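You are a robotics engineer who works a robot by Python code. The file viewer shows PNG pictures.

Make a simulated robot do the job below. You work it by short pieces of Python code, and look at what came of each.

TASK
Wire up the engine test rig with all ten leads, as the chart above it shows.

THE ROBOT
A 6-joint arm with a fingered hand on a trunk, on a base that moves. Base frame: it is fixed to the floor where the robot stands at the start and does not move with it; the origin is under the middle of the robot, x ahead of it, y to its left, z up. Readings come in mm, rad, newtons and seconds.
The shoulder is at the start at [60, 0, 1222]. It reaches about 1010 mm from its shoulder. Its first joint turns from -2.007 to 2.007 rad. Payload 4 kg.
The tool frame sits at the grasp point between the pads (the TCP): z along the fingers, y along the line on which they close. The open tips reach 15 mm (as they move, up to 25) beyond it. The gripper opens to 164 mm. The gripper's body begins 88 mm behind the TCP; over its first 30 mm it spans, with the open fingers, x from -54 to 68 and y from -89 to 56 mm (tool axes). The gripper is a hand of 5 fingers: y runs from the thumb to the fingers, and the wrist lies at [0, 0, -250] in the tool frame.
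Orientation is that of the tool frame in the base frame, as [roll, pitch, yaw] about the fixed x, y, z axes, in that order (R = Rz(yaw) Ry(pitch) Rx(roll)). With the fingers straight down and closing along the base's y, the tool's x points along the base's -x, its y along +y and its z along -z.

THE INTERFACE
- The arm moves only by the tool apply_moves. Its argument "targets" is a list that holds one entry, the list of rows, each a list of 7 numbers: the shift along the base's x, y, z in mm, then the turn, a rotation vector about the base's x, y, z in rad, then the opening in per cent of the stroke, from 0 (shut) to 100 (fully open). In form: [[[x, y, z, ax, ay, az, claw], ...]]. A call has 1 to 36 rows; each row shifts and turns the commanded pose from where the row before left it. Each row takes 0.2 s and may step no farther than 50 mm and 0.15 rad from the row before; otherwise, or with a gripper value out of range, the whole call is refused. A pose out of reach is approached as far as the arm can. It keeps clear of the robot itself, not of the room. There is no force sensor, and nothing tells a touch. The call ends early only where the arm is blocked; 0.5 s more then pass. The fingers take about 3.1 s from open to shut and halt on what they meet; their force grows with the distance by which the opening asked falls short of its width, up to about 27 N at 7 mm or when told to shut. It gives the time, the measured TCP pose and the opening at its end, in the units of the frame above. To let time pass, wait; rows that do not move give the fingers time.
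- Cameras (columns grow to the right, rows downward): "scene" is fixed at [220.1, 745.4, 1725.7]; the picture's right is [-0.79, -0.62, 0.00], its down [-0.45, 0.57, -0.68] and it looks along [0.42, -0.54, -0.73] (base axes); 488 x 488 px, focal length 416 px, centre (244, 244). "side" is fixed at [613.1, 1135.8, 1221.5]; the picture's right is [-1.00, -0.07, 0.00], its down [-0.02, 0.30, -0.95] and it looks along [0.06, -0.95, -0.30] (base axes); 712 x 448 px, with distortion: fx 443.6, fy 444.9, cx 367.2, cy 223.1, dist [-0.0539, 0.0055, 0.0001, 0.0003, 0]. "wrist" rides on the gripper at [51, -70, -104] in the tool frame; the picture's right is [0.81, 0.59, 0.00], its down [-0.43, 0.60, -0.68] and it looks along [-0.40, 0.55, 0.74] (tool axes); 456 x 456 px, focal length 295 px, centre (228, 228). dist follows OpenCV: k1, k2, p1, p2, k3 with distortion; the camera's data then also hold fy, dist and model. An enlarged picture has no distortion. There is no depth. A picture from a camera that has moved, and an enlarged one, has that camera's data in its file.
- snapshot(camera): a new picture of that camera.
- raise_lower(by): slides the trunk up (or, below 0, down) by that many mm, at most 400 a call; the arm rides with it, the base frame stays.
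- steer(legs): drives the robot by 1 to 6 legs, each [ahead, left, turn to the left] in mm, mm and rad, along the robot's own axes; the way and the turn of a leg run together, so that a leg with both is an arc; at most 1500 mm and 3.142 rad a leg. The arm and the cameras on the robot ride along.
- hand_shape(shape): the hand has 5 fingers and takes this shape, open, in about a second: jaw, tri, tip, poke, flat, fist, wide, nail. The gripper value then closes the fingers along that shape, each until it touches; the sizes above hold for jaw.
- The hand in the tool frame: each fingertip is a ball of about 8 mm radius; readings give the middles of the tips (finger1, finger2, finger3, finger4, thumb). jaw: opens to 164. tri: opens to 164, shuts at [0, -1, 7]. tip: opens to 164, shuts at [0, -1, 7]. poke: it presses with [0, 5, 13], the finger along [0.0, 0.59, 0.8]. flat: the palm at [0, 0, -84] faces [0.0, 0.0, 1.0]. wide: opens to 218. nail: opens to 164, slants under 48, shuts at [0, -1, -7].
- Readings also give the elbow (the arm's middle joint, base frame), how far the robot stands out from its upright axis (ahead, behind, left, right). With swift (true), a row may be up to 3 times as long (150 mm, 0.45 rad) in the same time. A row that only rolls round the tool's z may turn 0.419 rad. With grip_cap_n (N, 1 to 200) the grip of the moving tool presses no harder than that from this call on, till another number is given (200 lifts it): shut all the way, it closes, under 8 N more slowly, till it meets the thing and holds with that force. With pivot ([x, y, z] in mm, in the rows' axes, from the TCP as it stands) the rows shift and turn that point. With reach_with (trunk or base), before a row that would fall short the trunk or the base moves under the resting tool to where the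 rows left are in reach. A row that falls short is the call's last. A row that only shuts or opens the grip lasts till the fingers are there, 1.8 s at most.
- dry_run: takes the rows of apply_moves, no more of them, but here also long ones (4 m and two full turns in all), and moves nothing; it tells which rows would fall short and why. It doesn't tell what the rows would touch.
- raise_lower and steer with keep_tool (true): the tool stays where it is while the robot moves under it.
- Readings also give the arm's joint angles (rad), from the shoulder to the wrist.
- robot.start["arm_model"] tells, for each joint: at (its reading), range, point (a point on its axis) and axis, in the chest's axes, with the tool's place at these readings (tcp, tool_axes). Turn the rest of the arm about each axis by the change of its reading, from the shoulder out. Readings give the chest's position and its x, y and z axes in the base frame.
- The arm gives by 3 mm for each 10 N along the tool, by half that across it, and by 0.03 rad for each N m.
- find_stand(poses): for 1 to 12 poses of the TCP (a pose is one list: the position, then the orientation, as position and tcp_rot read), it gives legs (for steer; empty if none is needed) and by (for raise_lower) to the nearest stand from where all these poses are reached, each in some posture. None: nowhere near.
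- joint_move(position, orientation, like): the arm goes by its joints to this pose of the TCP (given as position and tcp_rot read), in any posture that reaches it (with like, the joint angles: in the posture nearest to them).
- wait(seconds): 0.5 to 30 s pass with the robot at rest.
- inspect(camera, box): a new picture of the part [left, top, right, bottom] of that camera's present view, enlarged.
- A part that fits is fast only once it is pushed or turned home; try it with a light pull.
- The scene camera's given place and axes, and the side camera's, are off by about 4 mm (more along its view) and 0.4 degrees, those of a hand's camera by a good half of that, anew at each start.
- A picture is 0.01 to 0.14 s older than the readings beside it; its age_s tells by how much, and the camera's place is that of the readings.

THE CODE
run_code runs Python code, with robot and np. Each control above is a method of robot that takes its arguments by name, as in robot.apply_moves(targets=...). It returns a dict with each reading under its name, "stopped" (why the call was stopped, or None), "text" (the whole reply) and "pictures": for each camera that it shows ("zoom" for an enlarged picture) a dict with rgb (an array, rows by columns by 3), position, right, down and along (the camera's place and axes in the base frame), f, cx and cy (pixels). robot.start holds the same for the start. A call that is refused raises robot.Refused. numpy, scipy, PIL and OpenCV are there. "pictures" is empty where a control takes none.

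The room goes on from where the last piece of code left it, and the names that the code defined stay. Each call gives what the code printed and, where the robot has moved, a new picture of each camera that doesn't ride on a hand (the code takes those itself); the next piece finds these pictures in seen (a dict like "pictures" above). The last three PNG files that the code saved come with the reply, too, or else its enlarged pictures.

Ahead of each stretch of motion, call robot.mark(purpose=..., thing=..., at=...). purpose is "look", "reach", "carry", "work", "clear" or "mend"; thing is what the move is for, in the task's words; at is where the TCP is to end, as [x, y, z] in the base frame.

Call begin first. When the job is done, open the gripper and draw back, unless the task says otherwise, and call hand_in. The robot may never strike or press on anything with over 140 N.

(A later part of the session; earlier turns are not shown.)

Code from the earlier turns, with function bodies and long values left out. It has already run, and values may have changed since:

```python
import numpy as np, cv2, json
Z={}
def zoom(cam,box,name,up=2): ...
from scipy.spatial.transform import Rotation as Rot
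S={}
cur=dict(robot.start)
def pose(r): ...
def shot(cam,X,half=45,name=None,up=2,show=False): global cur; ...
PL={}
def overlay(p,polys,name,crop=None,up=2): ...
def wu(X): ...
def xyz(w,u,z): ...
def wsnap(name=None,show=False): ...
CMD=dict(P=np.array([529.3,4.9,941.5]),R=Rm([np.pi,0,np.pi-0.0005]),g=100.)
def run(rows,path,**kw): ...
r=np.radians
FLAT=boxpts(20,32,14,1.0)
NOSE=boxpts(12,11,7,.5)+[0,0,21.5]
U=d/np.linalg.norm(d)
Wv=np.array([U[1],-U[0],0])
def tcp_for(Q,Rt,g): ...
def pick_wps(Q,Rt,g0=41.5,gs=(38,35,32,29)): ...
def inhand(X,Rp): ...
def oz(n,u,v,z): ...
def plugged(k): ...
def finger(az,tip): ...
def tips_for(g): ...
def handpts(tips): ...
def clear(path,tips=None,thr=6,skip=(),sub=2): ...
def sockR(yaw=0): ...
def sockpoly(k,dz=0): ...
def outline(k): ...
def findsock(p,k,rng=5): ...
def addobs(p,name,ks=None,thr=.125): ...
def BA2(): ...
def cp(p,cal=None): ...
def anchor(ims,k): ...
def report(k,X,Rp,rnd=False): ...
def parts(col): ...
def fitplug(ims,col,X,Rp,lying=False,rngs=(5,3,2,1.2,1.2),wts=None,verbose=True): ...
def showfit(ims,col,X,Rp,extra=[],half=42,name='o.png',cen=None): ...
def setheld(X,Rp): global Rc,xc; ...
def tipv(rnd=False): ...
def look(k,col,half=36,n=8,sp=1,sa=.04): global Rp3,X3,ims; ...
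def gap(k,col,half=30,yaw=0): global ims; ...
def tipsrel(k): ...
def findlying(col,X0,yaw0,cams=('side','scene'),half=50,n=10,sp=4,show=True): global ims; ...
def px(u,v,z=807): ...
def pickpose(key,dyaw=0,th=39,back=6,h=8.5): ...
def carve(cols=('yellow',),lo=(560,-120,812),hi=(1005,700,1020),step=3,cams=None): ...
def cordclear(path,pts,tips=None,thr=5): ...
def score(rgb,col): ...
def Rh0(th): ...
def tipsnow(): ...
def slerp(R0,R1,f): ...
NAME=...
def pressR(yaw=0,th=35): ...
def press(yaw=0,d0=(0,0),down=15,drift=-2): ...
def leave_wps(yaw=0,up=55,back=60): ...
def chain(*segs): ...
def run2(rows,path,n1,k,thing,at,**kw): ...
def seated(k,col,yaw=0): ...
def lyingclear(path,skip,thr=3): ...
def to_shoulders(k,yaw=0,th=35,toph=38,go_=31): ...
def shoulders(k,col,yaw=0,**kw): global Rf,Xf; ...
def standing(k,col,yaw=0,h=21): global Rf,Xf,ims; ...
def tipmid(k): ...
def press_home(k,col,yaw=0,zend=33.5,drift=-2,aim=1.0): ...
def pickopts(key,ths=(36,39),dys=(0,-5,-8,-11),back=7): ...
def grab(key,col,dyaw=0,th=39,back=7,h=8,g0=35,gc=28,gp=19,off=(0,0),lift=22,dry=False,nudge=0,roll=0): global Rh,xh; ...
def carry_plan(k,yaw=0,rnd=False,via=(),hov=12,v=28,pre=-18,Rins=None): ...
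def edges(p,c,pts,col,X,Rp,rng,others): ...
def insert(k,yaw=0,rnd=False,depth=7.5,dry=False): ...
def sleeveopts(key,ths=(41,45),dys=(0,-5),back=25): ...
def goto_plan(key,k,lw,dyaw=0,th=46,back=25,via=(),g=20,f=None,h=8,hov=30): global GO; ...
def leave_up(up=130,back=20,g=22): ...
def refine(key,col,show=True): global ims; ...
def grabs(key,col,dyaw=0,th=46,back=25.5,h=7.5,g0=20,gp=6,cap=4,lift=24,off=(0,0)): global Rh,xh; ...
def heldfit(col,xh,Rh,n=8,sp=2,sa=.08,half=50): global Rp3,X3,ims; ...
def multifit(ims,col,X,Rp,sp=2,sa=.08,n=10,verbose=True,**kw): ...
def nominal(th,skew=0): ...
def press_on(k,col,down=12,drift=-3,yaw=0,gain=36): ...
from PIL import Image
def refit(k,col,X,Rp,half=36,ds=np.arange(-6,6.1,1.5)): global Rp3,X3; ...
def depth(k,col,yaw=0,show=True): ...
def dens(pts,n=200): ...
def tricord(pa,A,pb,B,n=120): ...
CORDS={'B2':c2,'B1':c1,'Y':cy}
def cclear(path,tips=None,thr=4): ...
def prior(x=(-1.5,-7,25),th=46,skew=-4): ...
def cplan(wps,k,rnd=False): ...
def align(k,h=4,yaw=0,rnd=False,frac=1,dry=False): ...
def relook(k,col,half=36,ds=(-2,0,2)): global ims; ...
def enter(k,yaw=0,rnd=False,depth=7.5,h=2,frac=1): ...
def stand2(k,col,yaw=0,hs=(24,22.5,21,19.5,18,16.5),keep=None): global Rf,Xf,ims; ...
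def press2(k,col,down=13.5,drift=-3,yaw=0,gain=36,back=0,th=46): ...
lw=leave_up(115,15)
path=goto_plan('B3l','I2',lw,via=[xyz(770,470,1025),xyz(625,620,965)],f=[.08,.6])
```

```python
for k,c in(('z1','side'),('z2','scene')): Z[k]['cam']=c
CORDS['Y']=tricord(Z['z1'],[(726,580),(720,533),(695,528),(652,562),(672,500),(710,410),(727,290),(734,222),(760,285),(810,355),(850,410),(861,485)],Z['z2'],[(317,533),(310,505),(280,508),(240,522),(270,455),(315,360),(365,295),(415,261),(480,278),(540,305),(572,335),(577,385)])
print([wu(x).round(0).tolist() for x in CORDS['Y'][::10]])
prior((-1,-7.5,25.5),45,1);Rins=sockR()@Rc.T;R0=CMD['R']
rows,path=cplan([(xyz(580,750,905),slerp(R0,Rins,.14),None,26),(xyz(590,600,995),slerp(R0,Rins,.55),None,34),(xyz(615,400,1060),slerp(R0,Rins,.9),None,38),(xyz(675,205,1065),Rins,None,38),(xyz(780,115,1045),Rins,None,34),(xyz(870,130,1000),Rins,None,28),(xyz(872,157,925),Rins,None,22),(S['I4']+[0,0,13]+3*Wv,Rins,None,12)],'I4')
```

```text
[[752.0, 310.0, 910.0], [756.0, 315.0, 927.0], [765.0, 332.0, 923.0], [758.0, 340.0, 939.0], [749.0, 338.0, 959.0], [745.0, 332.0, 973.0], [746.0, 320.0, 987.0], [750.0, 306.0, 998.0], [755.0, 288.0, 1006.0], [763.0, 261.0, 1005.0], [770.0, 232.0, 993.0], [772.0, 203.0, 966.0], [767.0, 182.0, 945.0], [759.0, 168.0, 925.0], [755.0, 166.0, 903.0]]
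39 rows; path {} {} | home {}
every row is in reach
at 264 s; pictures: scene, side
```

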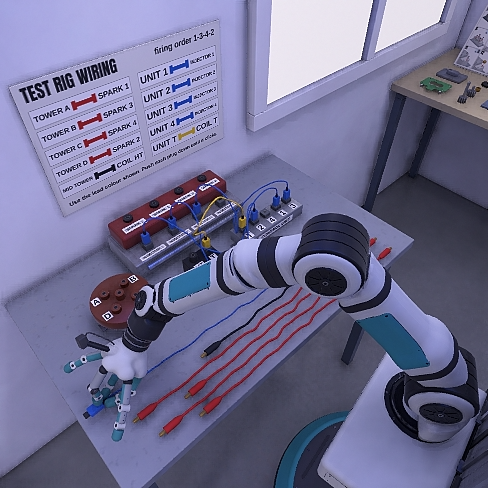

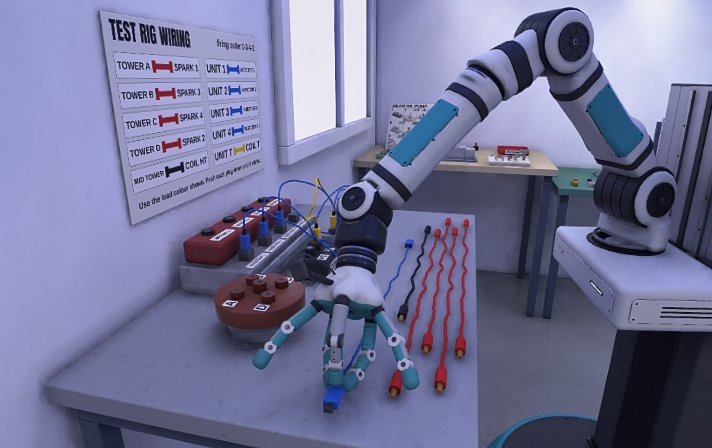

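```python
n1=[i for i,(P,R,g) in enumerate(path) if np.linalg.norm(P+R@tipv()-xyz(675,205,1065))<1][0]+1
run(rows[:n1],path[:n1]);zoom('side',[280,80,480,330],'z1',up=2);
```

```text
t 270.3 err [-1.8  1.2  1.5] [0.16, -0.0, -0.13] w 13.3
at 270 s; pictures: scene, side, z1.png
```

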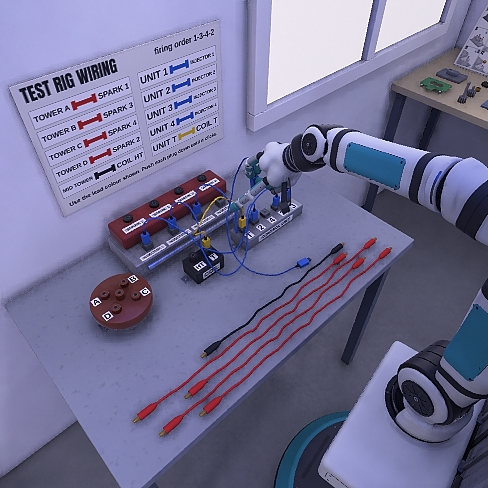

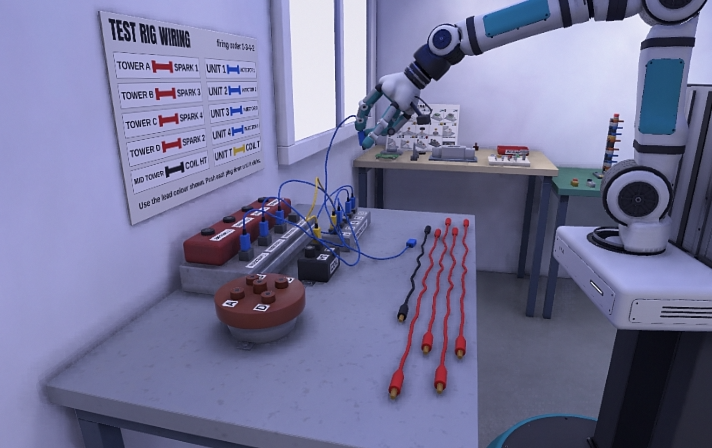

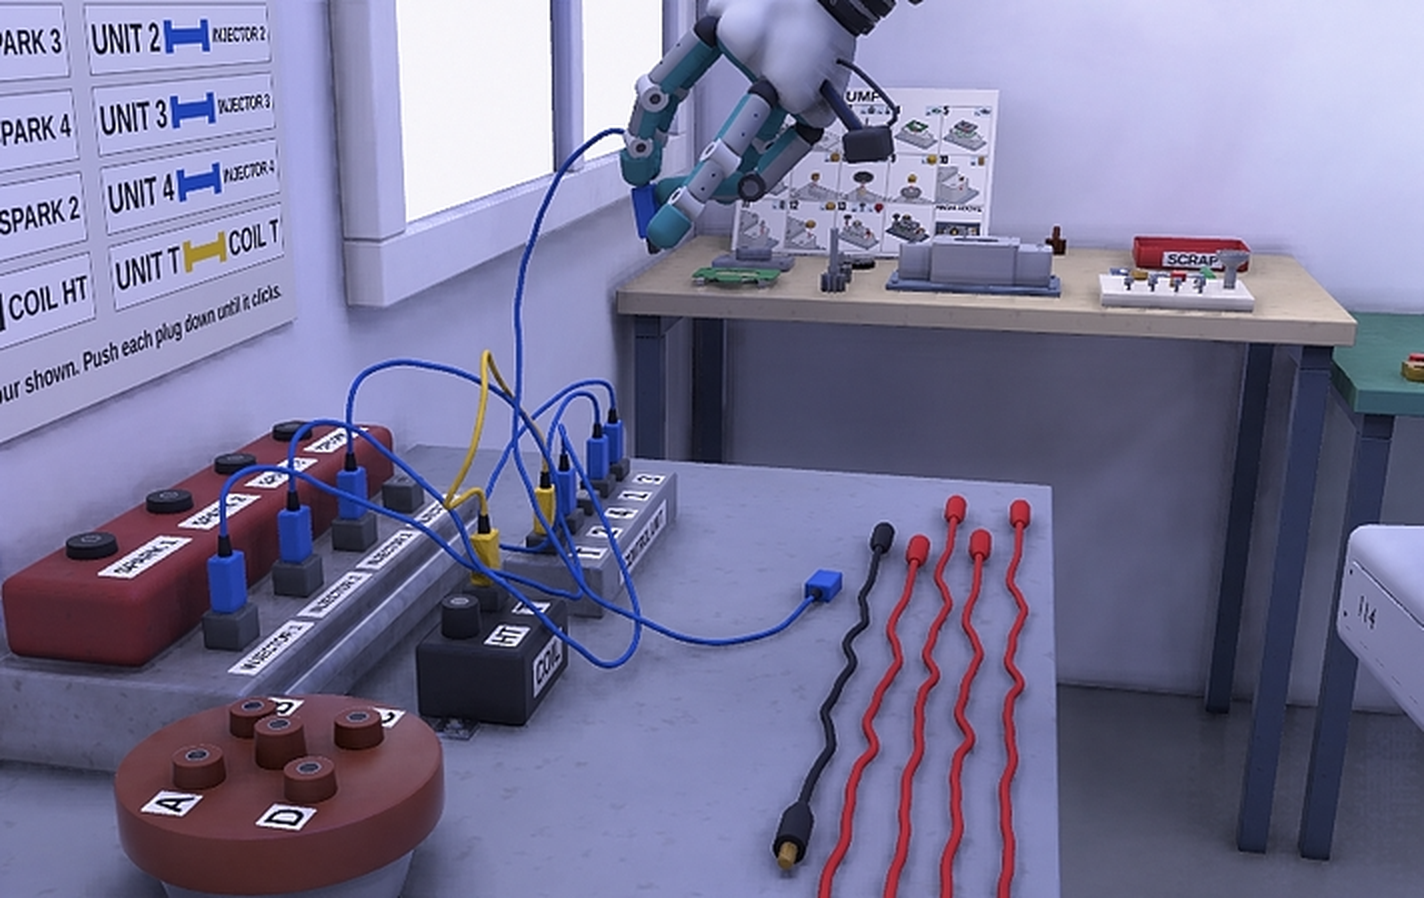

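```python
run(rows[n1:],path[n1:]);relook('I4','blue',ds=(-4,-2,0,2,4));zoom('side',[225,140,425,265],'z1',up=2);
```

```text
t 274.7 err [-1.5 -0.2 -0.1] [0.21, -0.01, -0.19] w 13.3
wrist no socket; side no socket; scene [-0.1 -0.2] 0.1; 
inliers 35 fit n [37] mad 0.03 X(wu) [826.2 180.3 932.5] axis [0.265, -0.207, -0.942]
-4 [1, 1, 0] [865.7 167.3 903. ] | -2 [8, 2, 4] [865.2 168.1 910.3] | 0 [0, 6, 0] [867.5 166.2 916.6] | 2 [1, 6, 2] [871.4 161.1 923.5] | 4 [1, 7, 3] [875.4 163.1 921.5] | 
in hand [  6.6 -18.3  28.6] theta 62.6 skew 17.3 width axis [0.52, -0.24, -0.82] tips in plug [[13.3, 6.5, -32.1], [3.2, -8.0, -37.7], [15.3, -10.7, -20.1]]
tip-socket (w,u,z) [-10.8  16.6   3.7] lean w,u deg [-16.7  16.2] yaw 53.3
at 275 s; pictures: scene, side, o.png, z1.png
```

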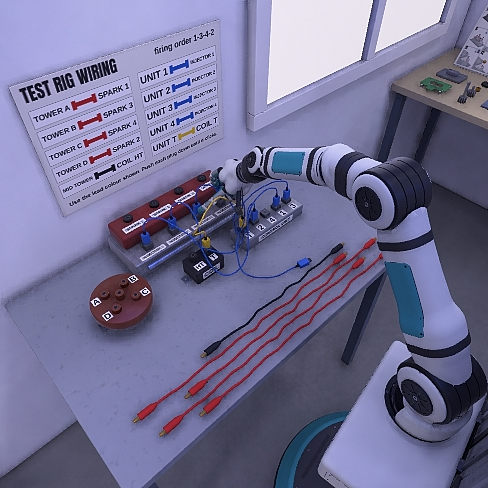

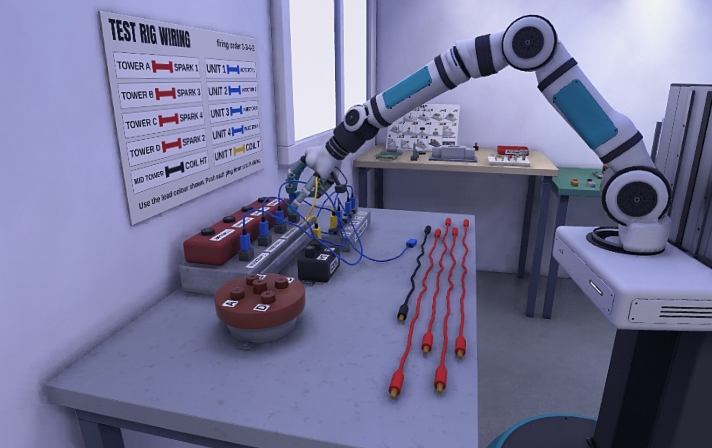

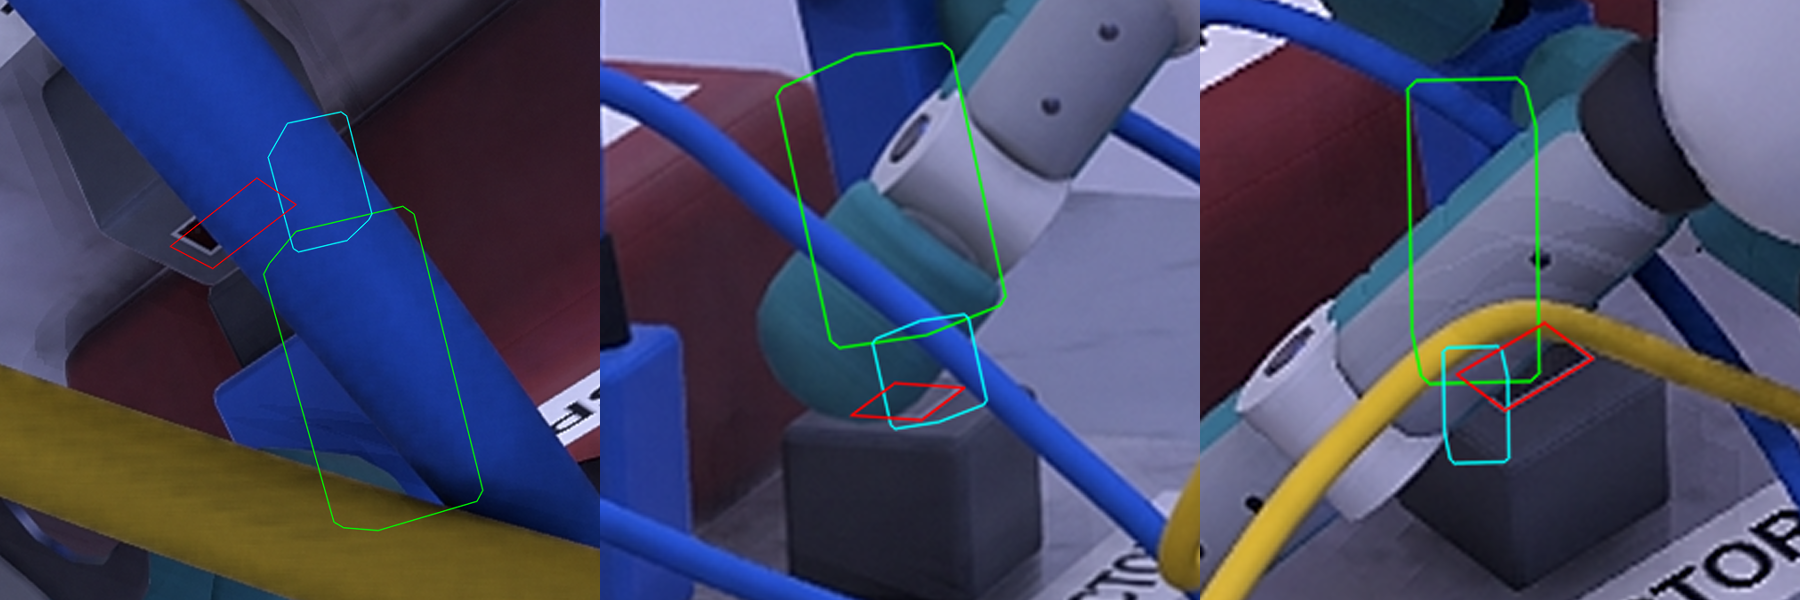

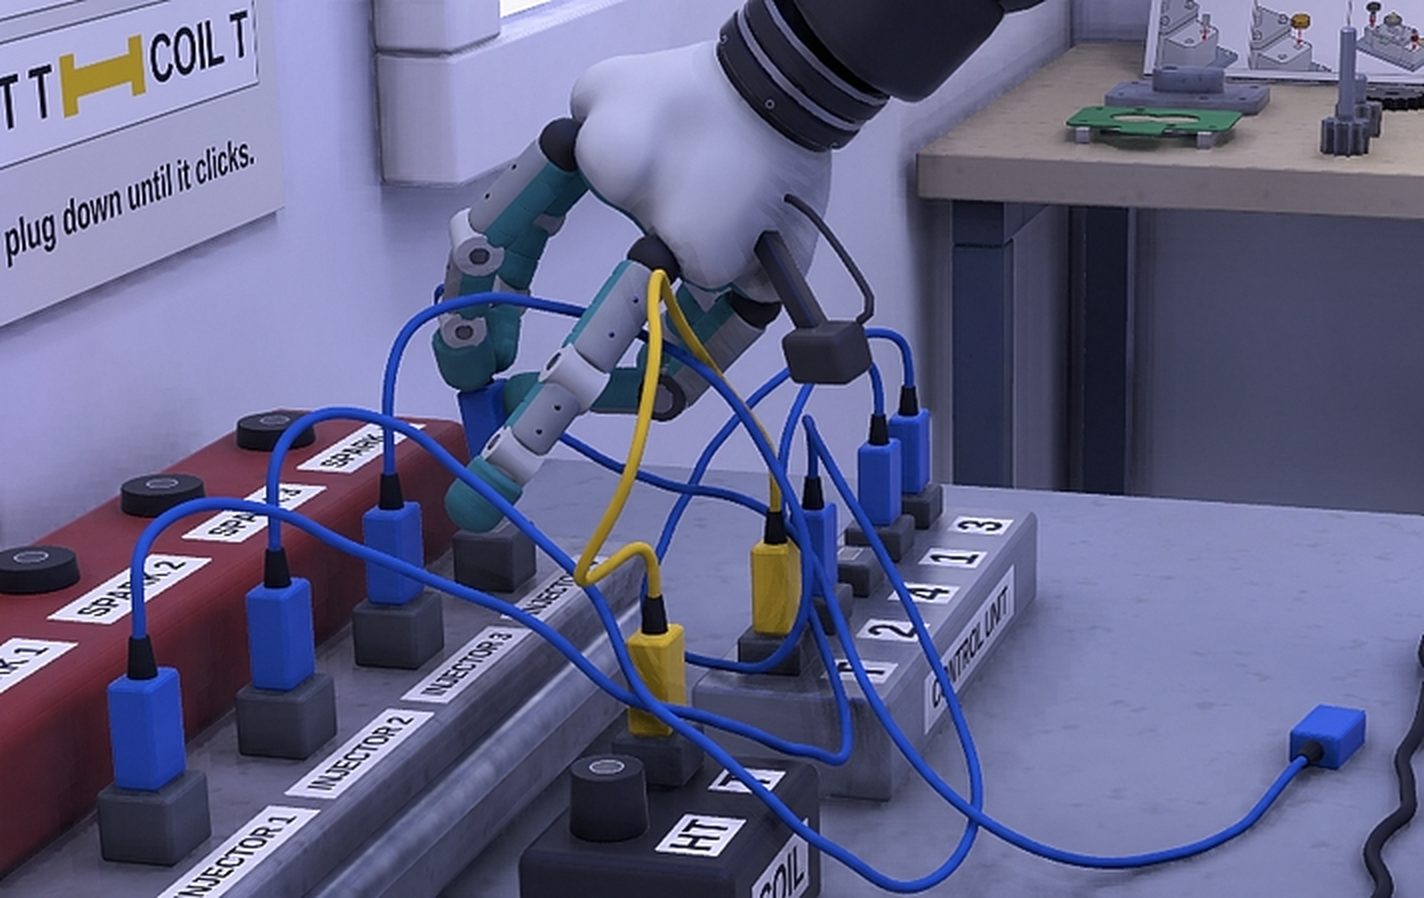

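```python
X=CMD['P']+CMD['R']@xc;Rp=CMD['R']@Rc
ims=[shot('wrist',S['I4']+[0,0,22],36),shot('side',S['I4']+[0,0,28],36),shot('scene',S['I4']+[0,0,28],36)]
out=[]
for p in ims:
    im=overlay(p,[(FLAT@Rp.T+X,(0,255,0)),(NOSE@Rp.T+X,(0,255,255)),sockpoly('I4')],None,None);print(im.shape);out.append(im)
for i,im in enumerate(out): Image.fromarray(im).save('w%d.png'%i)
print(FLAT.min(0),FLAT.max(0),len(FLAT),NOSE.min(0),NOSE.max(0),len(NOSE))
```

```text
(912, 912, 3)
(898, 1424, 3)
(976, 976, 3)
[-10.  -7. -16.] [10.  7. 16.] 24 [-6.  -3.5 16. ] [ 6.   3.5 27. ] 24
at 275 s; pictures: w0.png, w1.png, w2.png
```

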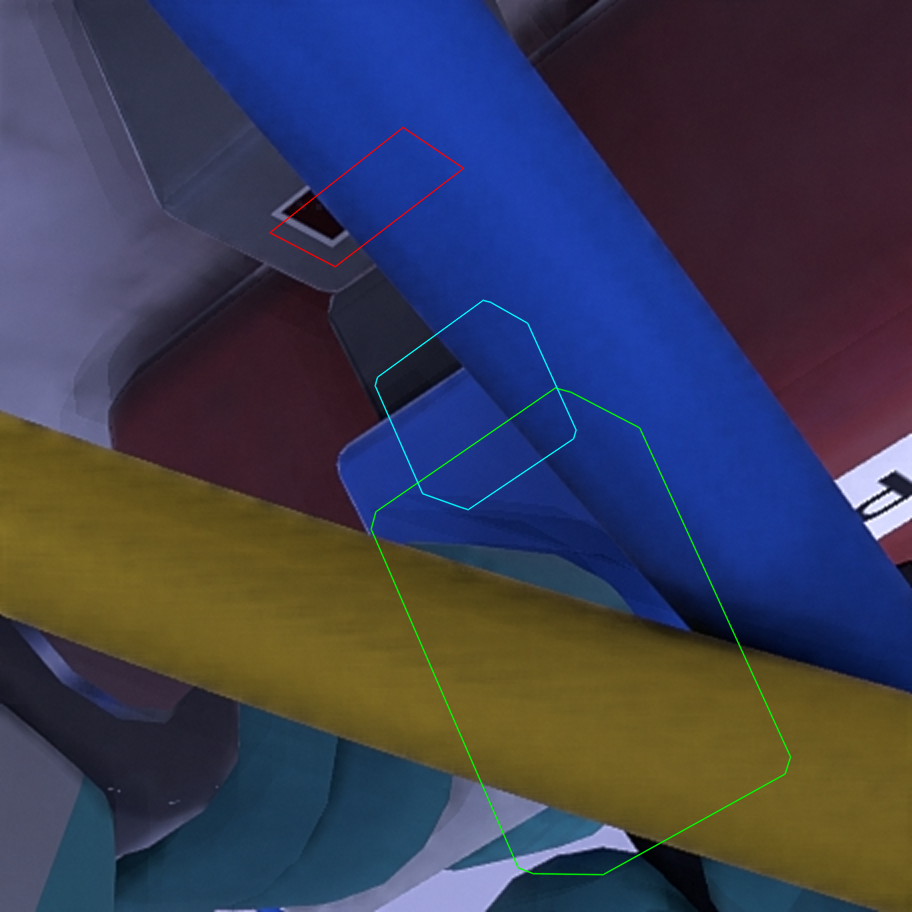

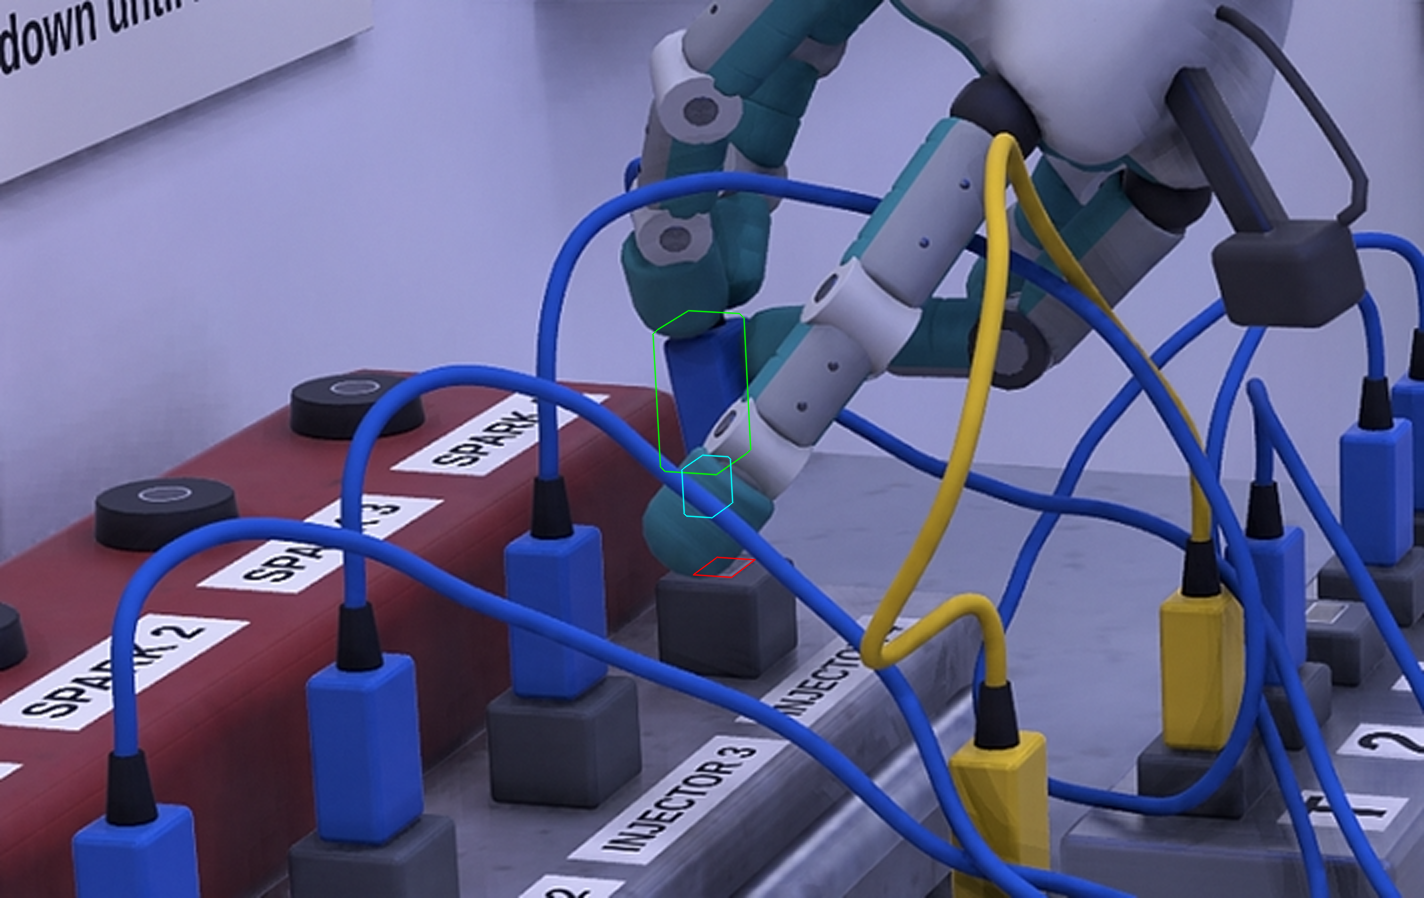

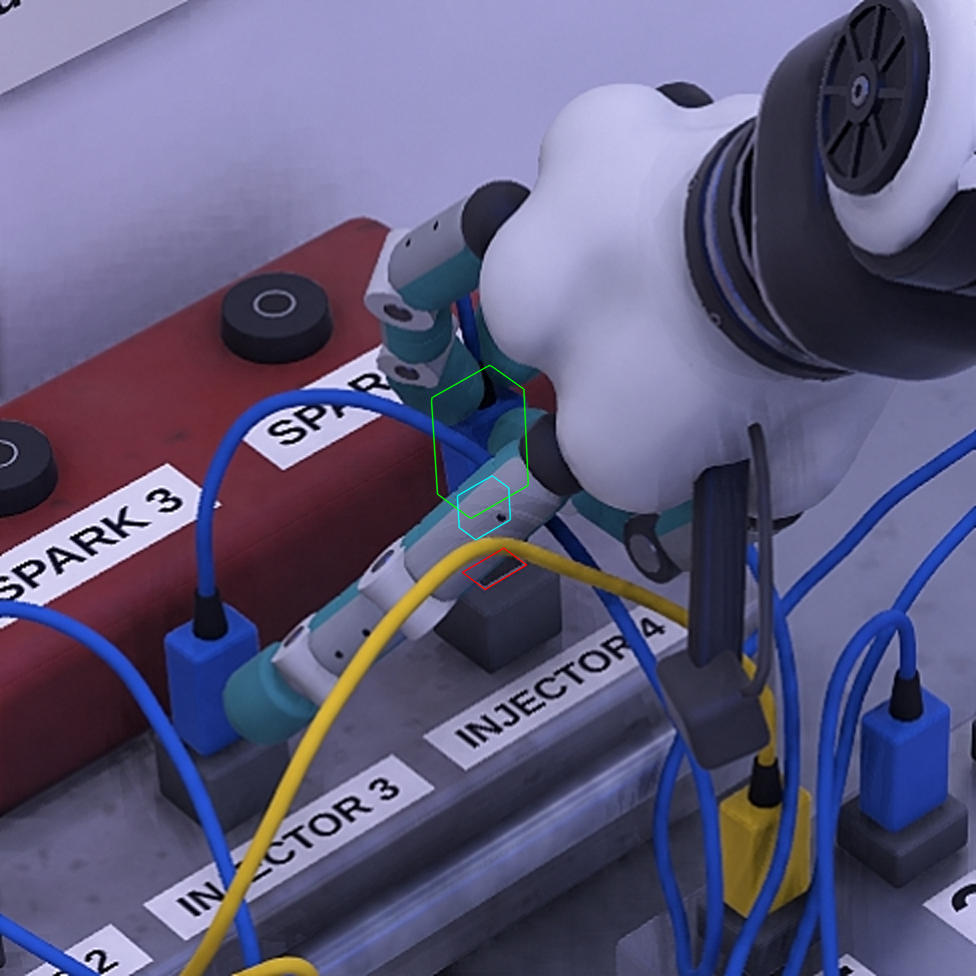

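```python
if '_edges2' not in globals(): _edges2=edges
def edges(p,c,pts,col,X,Rp,rng,others):
    out=_edges2(p,c,pts,col,X,Rp,rng,others)
    if 'ok' in p: out=[o for o in out if any(cv2.pointPolygonTest(np.array(q,np.float32),(float(2*o[2][0]),float(2*o[2][1])),False)>0 for q in p['ok'])]
    return out
def setshift(p,du,dv,k):
    "socket seen du,dv (2x pixels) from where it was expected"
    p.pop('shift',None);c=cp(p);s=2*c['f']/((S[k]-c['position'])@c['along']);p['shift']=-(du*c['right']+dv*c['down'])/s
setshift(ims[0],0,-20,'I4')
ims[0]['ok']=[[(300,285),(365,270),(440,360),(420,420),(365,520),(300,480)]]
ims[1]['ok']=[[(650,340),(680,345),(705,440),(670,445)],[(722,312),(748,312),(748,328),(722,330)]]
ims[2]['ok']=[[(430,448),(450,448),(460,485),(440,490)]]
P,R=pose(cur);X0=P+R@np.array([-1.3,-11.5,25.5]);R0=R@Rh0(53)@Rot.from_rotvec([0,r(1),0]).as_matrix()
X3,Rp3=fitplug(ims,'blue',X0,R0,rngs=(4,3,2,1.2,1.2));inhand(X3,Rp3);report('I4',X3,Rp3)
showfit(ims,'blue',X3,Rp3,[sockpoly('I4')],half=36,cen=(X3+S['I4'])/2)
```

```text
fit n [16, 27, 10] mad 0.08 X(wu) [864.7 161.5 921.5] axis [-0.156, -0.002, -0.988]
in hand [ -0.1 -10.8  20.3] theta 53.8 skew 0.8 width axis [0.98, 0.11, 0.13] tips in plug [[9.5, -1.6, -24.1], [-8.6, 2.1, -24.4], [-1.9, -13.2, -10.7]]
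tip-socket (w,u,z) [-7.6  2.4 12.9] lean w,u deg [-8.9 -0.1] yaw -10.2
at 275 s; pictures: o.png
```

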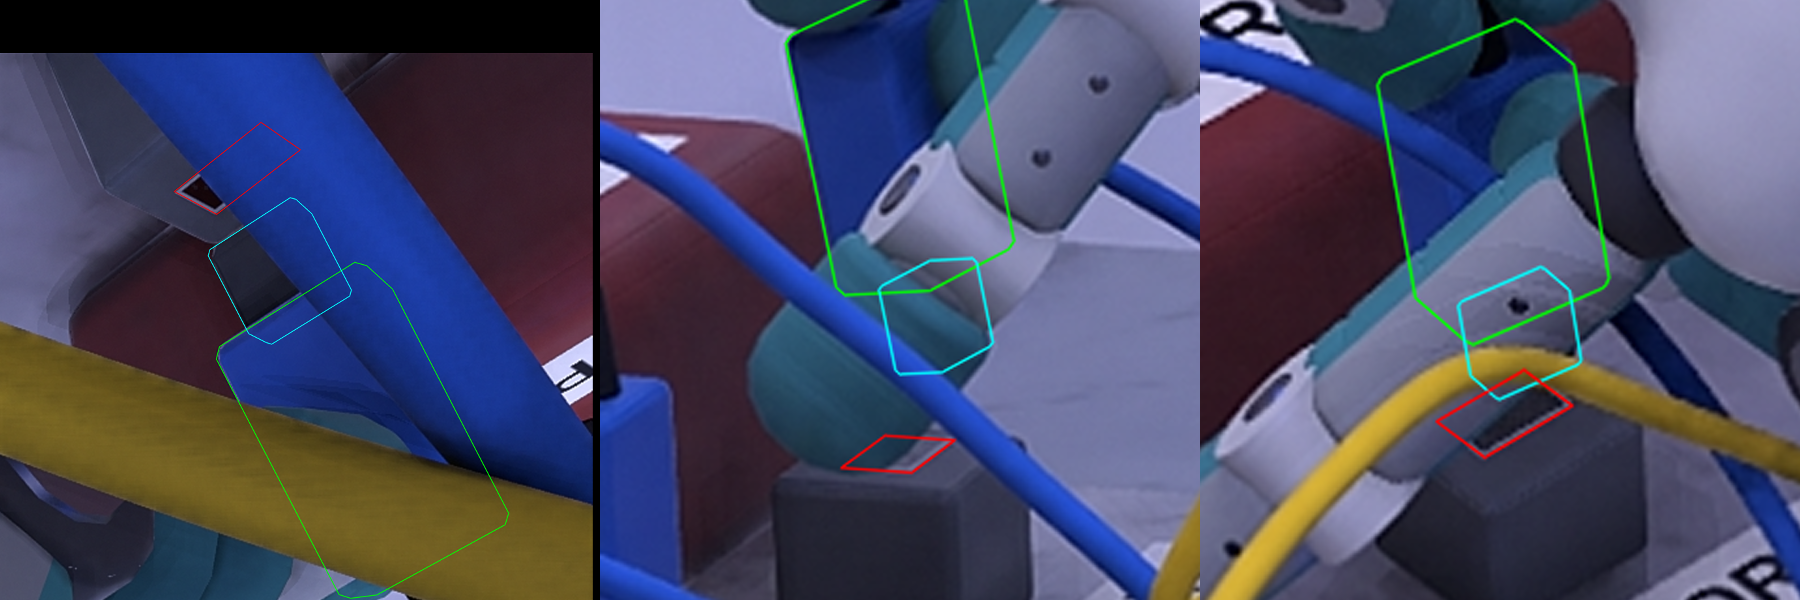

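```python
Rp3=R@Rh0(53.5)@Rot.from_rotvec([0,r(1),0]).as_matrix();X3=X3+1.0*Wv-.5*U-[0,0,.5]
robot.mark(purpose='work',thing='push plug into '+NAME['I4'],at=(S['I4']+[0,0,35]).round(0).tolist())
align('I4',h=6);relook('I4','blue',ds=(-3,0,3))
```

```text
clear {} home {}
t 276.6 err [-3.2  1.2 -0.4] [0.16, 0.06, -0.05] w 13.3
wrist [-0.  -1.7] 0.21; side no socket; scene no socket; 
inliers 53 fit n [56] mad 0.03 X(wu) [864.7 159.9 914.6] axis [-0.007, 0.007, -1.0]
-3 [55, 29, 32] [866.7 159.3 914. ] | 0 [55, 29, 32] [866.7 159.3 914. ] | 3 [55, 29, 32] [866.7 159.3 914. ] | 
in hand [ -1.5 -10.7  22.3] theta 55.9 skew 2.1 width axis [1.0, 0.07, 0.04] tips in plug [[11.4, -3.3, -24.9], [-7.0, -1.6, -25.6], [0.9, -15.5, -11.3]]
tip-socket (w,u,z) [-2.5  0.7  5.1] lean w,u deg [-2.5  1. ] yaw -3.9
at 277 s; pictures: scene, side, o.png
```

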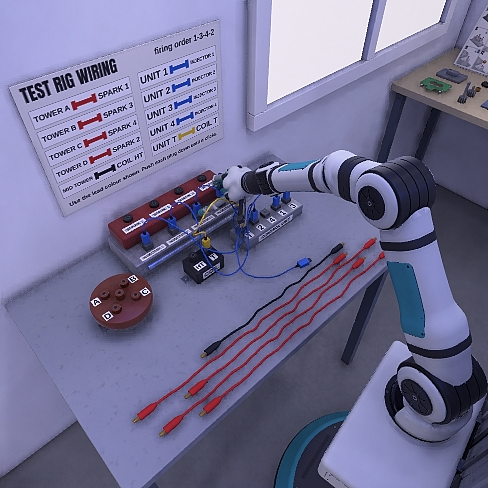

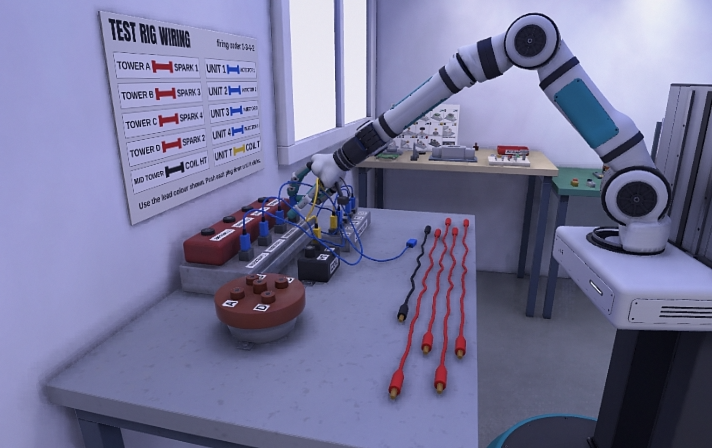

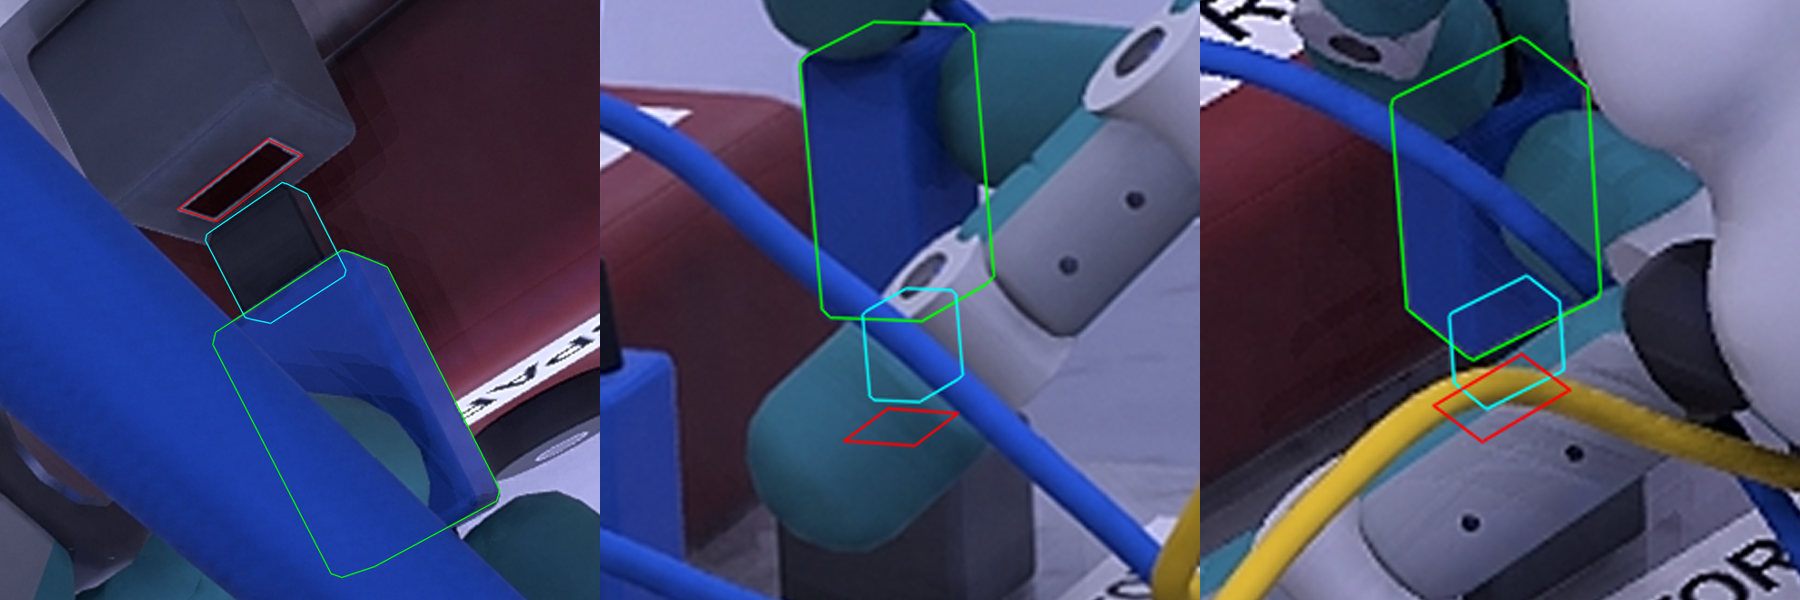

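```python
align('I4',frac=.8,dry=True);enter('I4',frac=.8);stand2('I4','blue')
```

```text
clear {} home {}
clear {}
t 278.3 err [-1.7  1.3  2. ] [0.07, 0.11, -0.36] w 13.3
[36, 44, 24] tip-socket (w,u,z) [-0.1 -0.2 -3.3] lean w,u deg [-3.   0.1] yaw 2.8
tips rel [[-33.8, 98.1, 14.1], [-0.3, 10.7, 48.3], [0.3, -6.5, 47.7], [-23.8, -97.4, 20.7], [-13.7, 1.5, 33.4]]
at 278 s; pictures: scene, side, o.png
```

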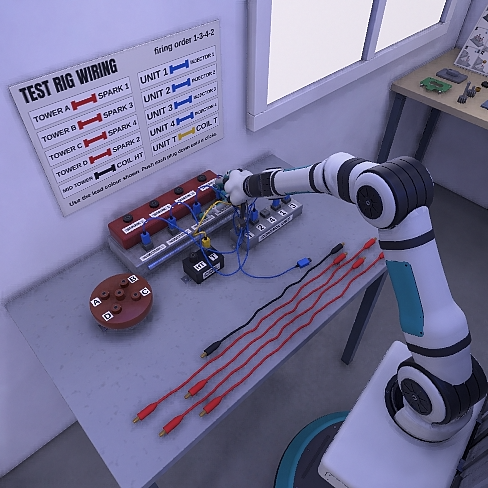

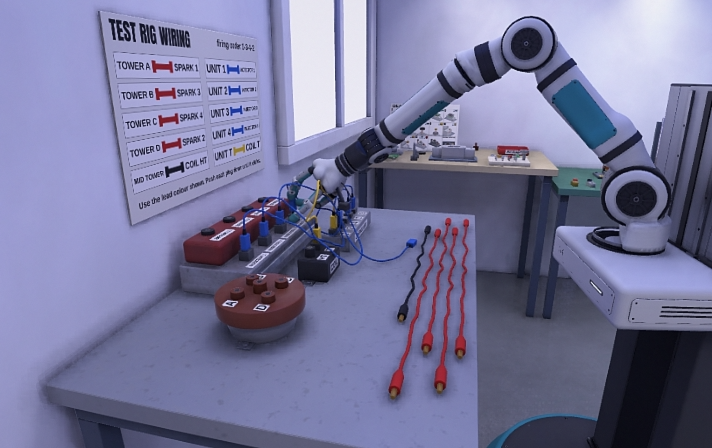

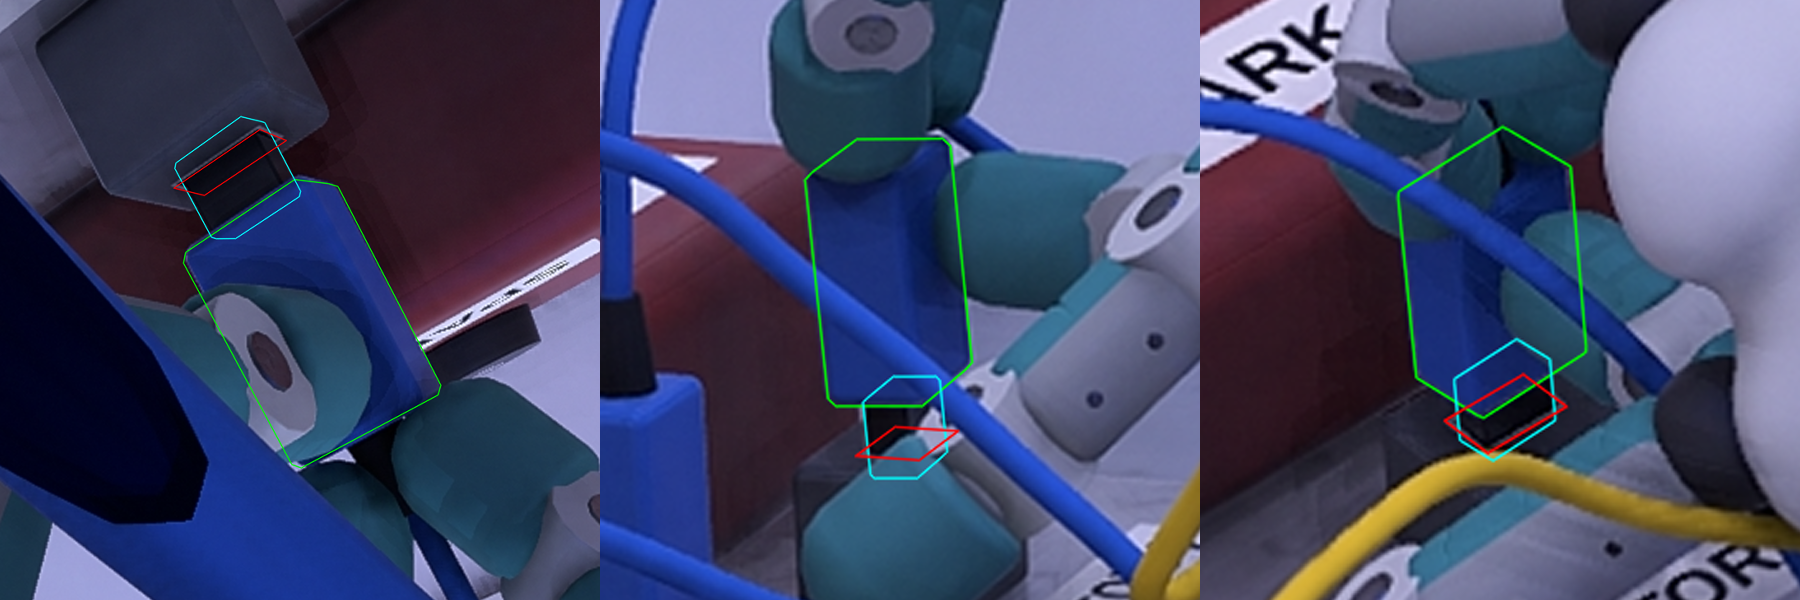

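```python
press2('I4','blue',down=15,drift=-5.5,gain=34,back=.4)
```

```text
{}
t 280.3 err [-1.1  0.4  6.9] [0.05, -0.47, 0.04] w 13.7
[31, 54, 27] tip-socket (w,u,z) [ -0.2   0.3 -10.8] lean w,u deg [ 0.7 -0. ] yaw 2.1
tips rel [[-40.6, 98.2, 7.3], [-3.5, 10.1, 40.3], [-3.8, -7.9, 41.2], [-33.6, -97.5, 10.8], [-21.0, 1.0, 24.2]]
at 280 s; pictures: scene, side, o.png
```

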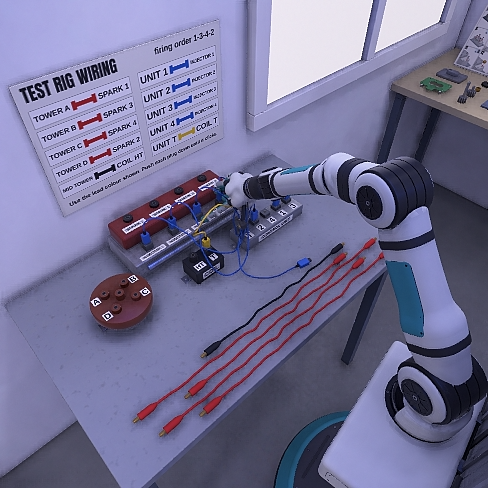

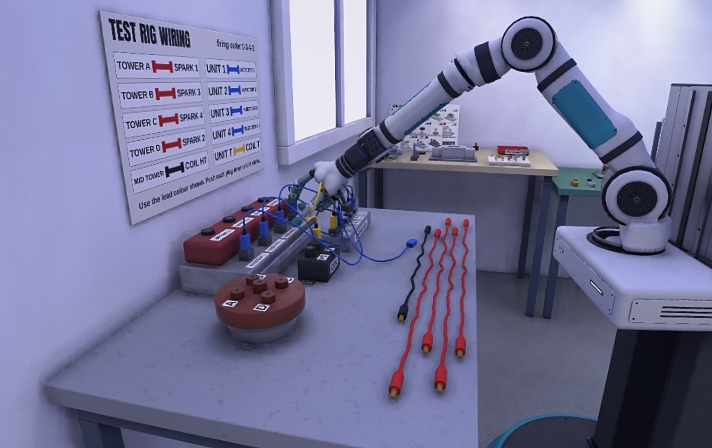

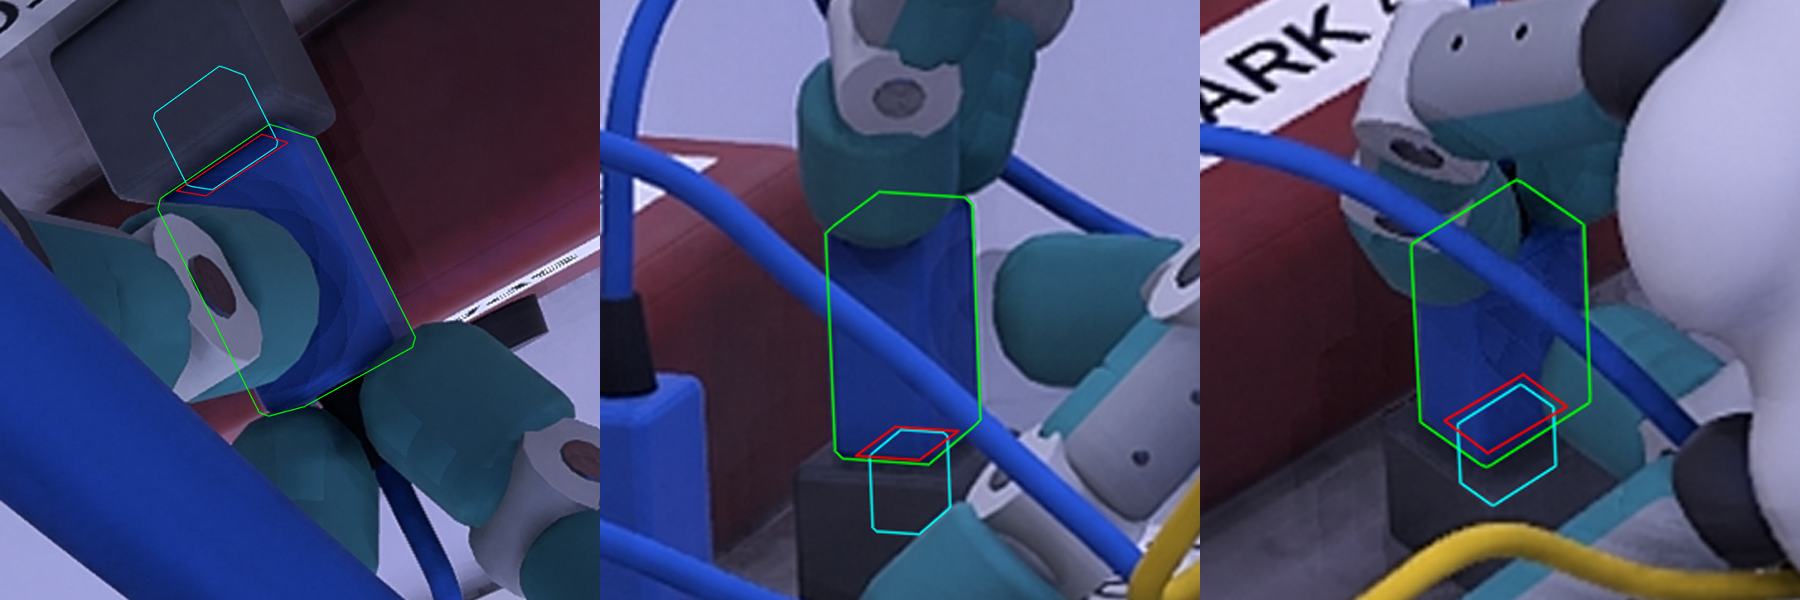

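```python
plugged('I4')
zoom('side',[255,150,395,270],'z1',up=2);zoom('scene',[185,160,315,290],'z2',up=2)
PL['B3r']=findlying('blue',px(303,263),r(-112));print(wu(PL['B3r'][0]),np.degrees(PL['B3r'][1]));sleeveopts('B3r',(46,),(0,-6,6),25.5)
```

```text
inliers 140 fit n [63, 108] mad 0.16 X(wu) [557.4 110.5 805.6] axis [-0.193, -0.981, -0.011]
[557.4 110.5 805.6] -110.1418367600812
46 0 {} {'table/f2.7': (0.1, 0), 'table/f3.7': (0.1, 0)} {}
46 -6 {} {'table/f2.7': (0.1, 0), 'table/f3.7': (0.1, 0)} {}
46 6 {} {'table/f2.7': (0.1, 0), 'table/f3.7': (0.1, 0)} {}
at 280 s; pictures: z1.png, z2.png, o.png
```

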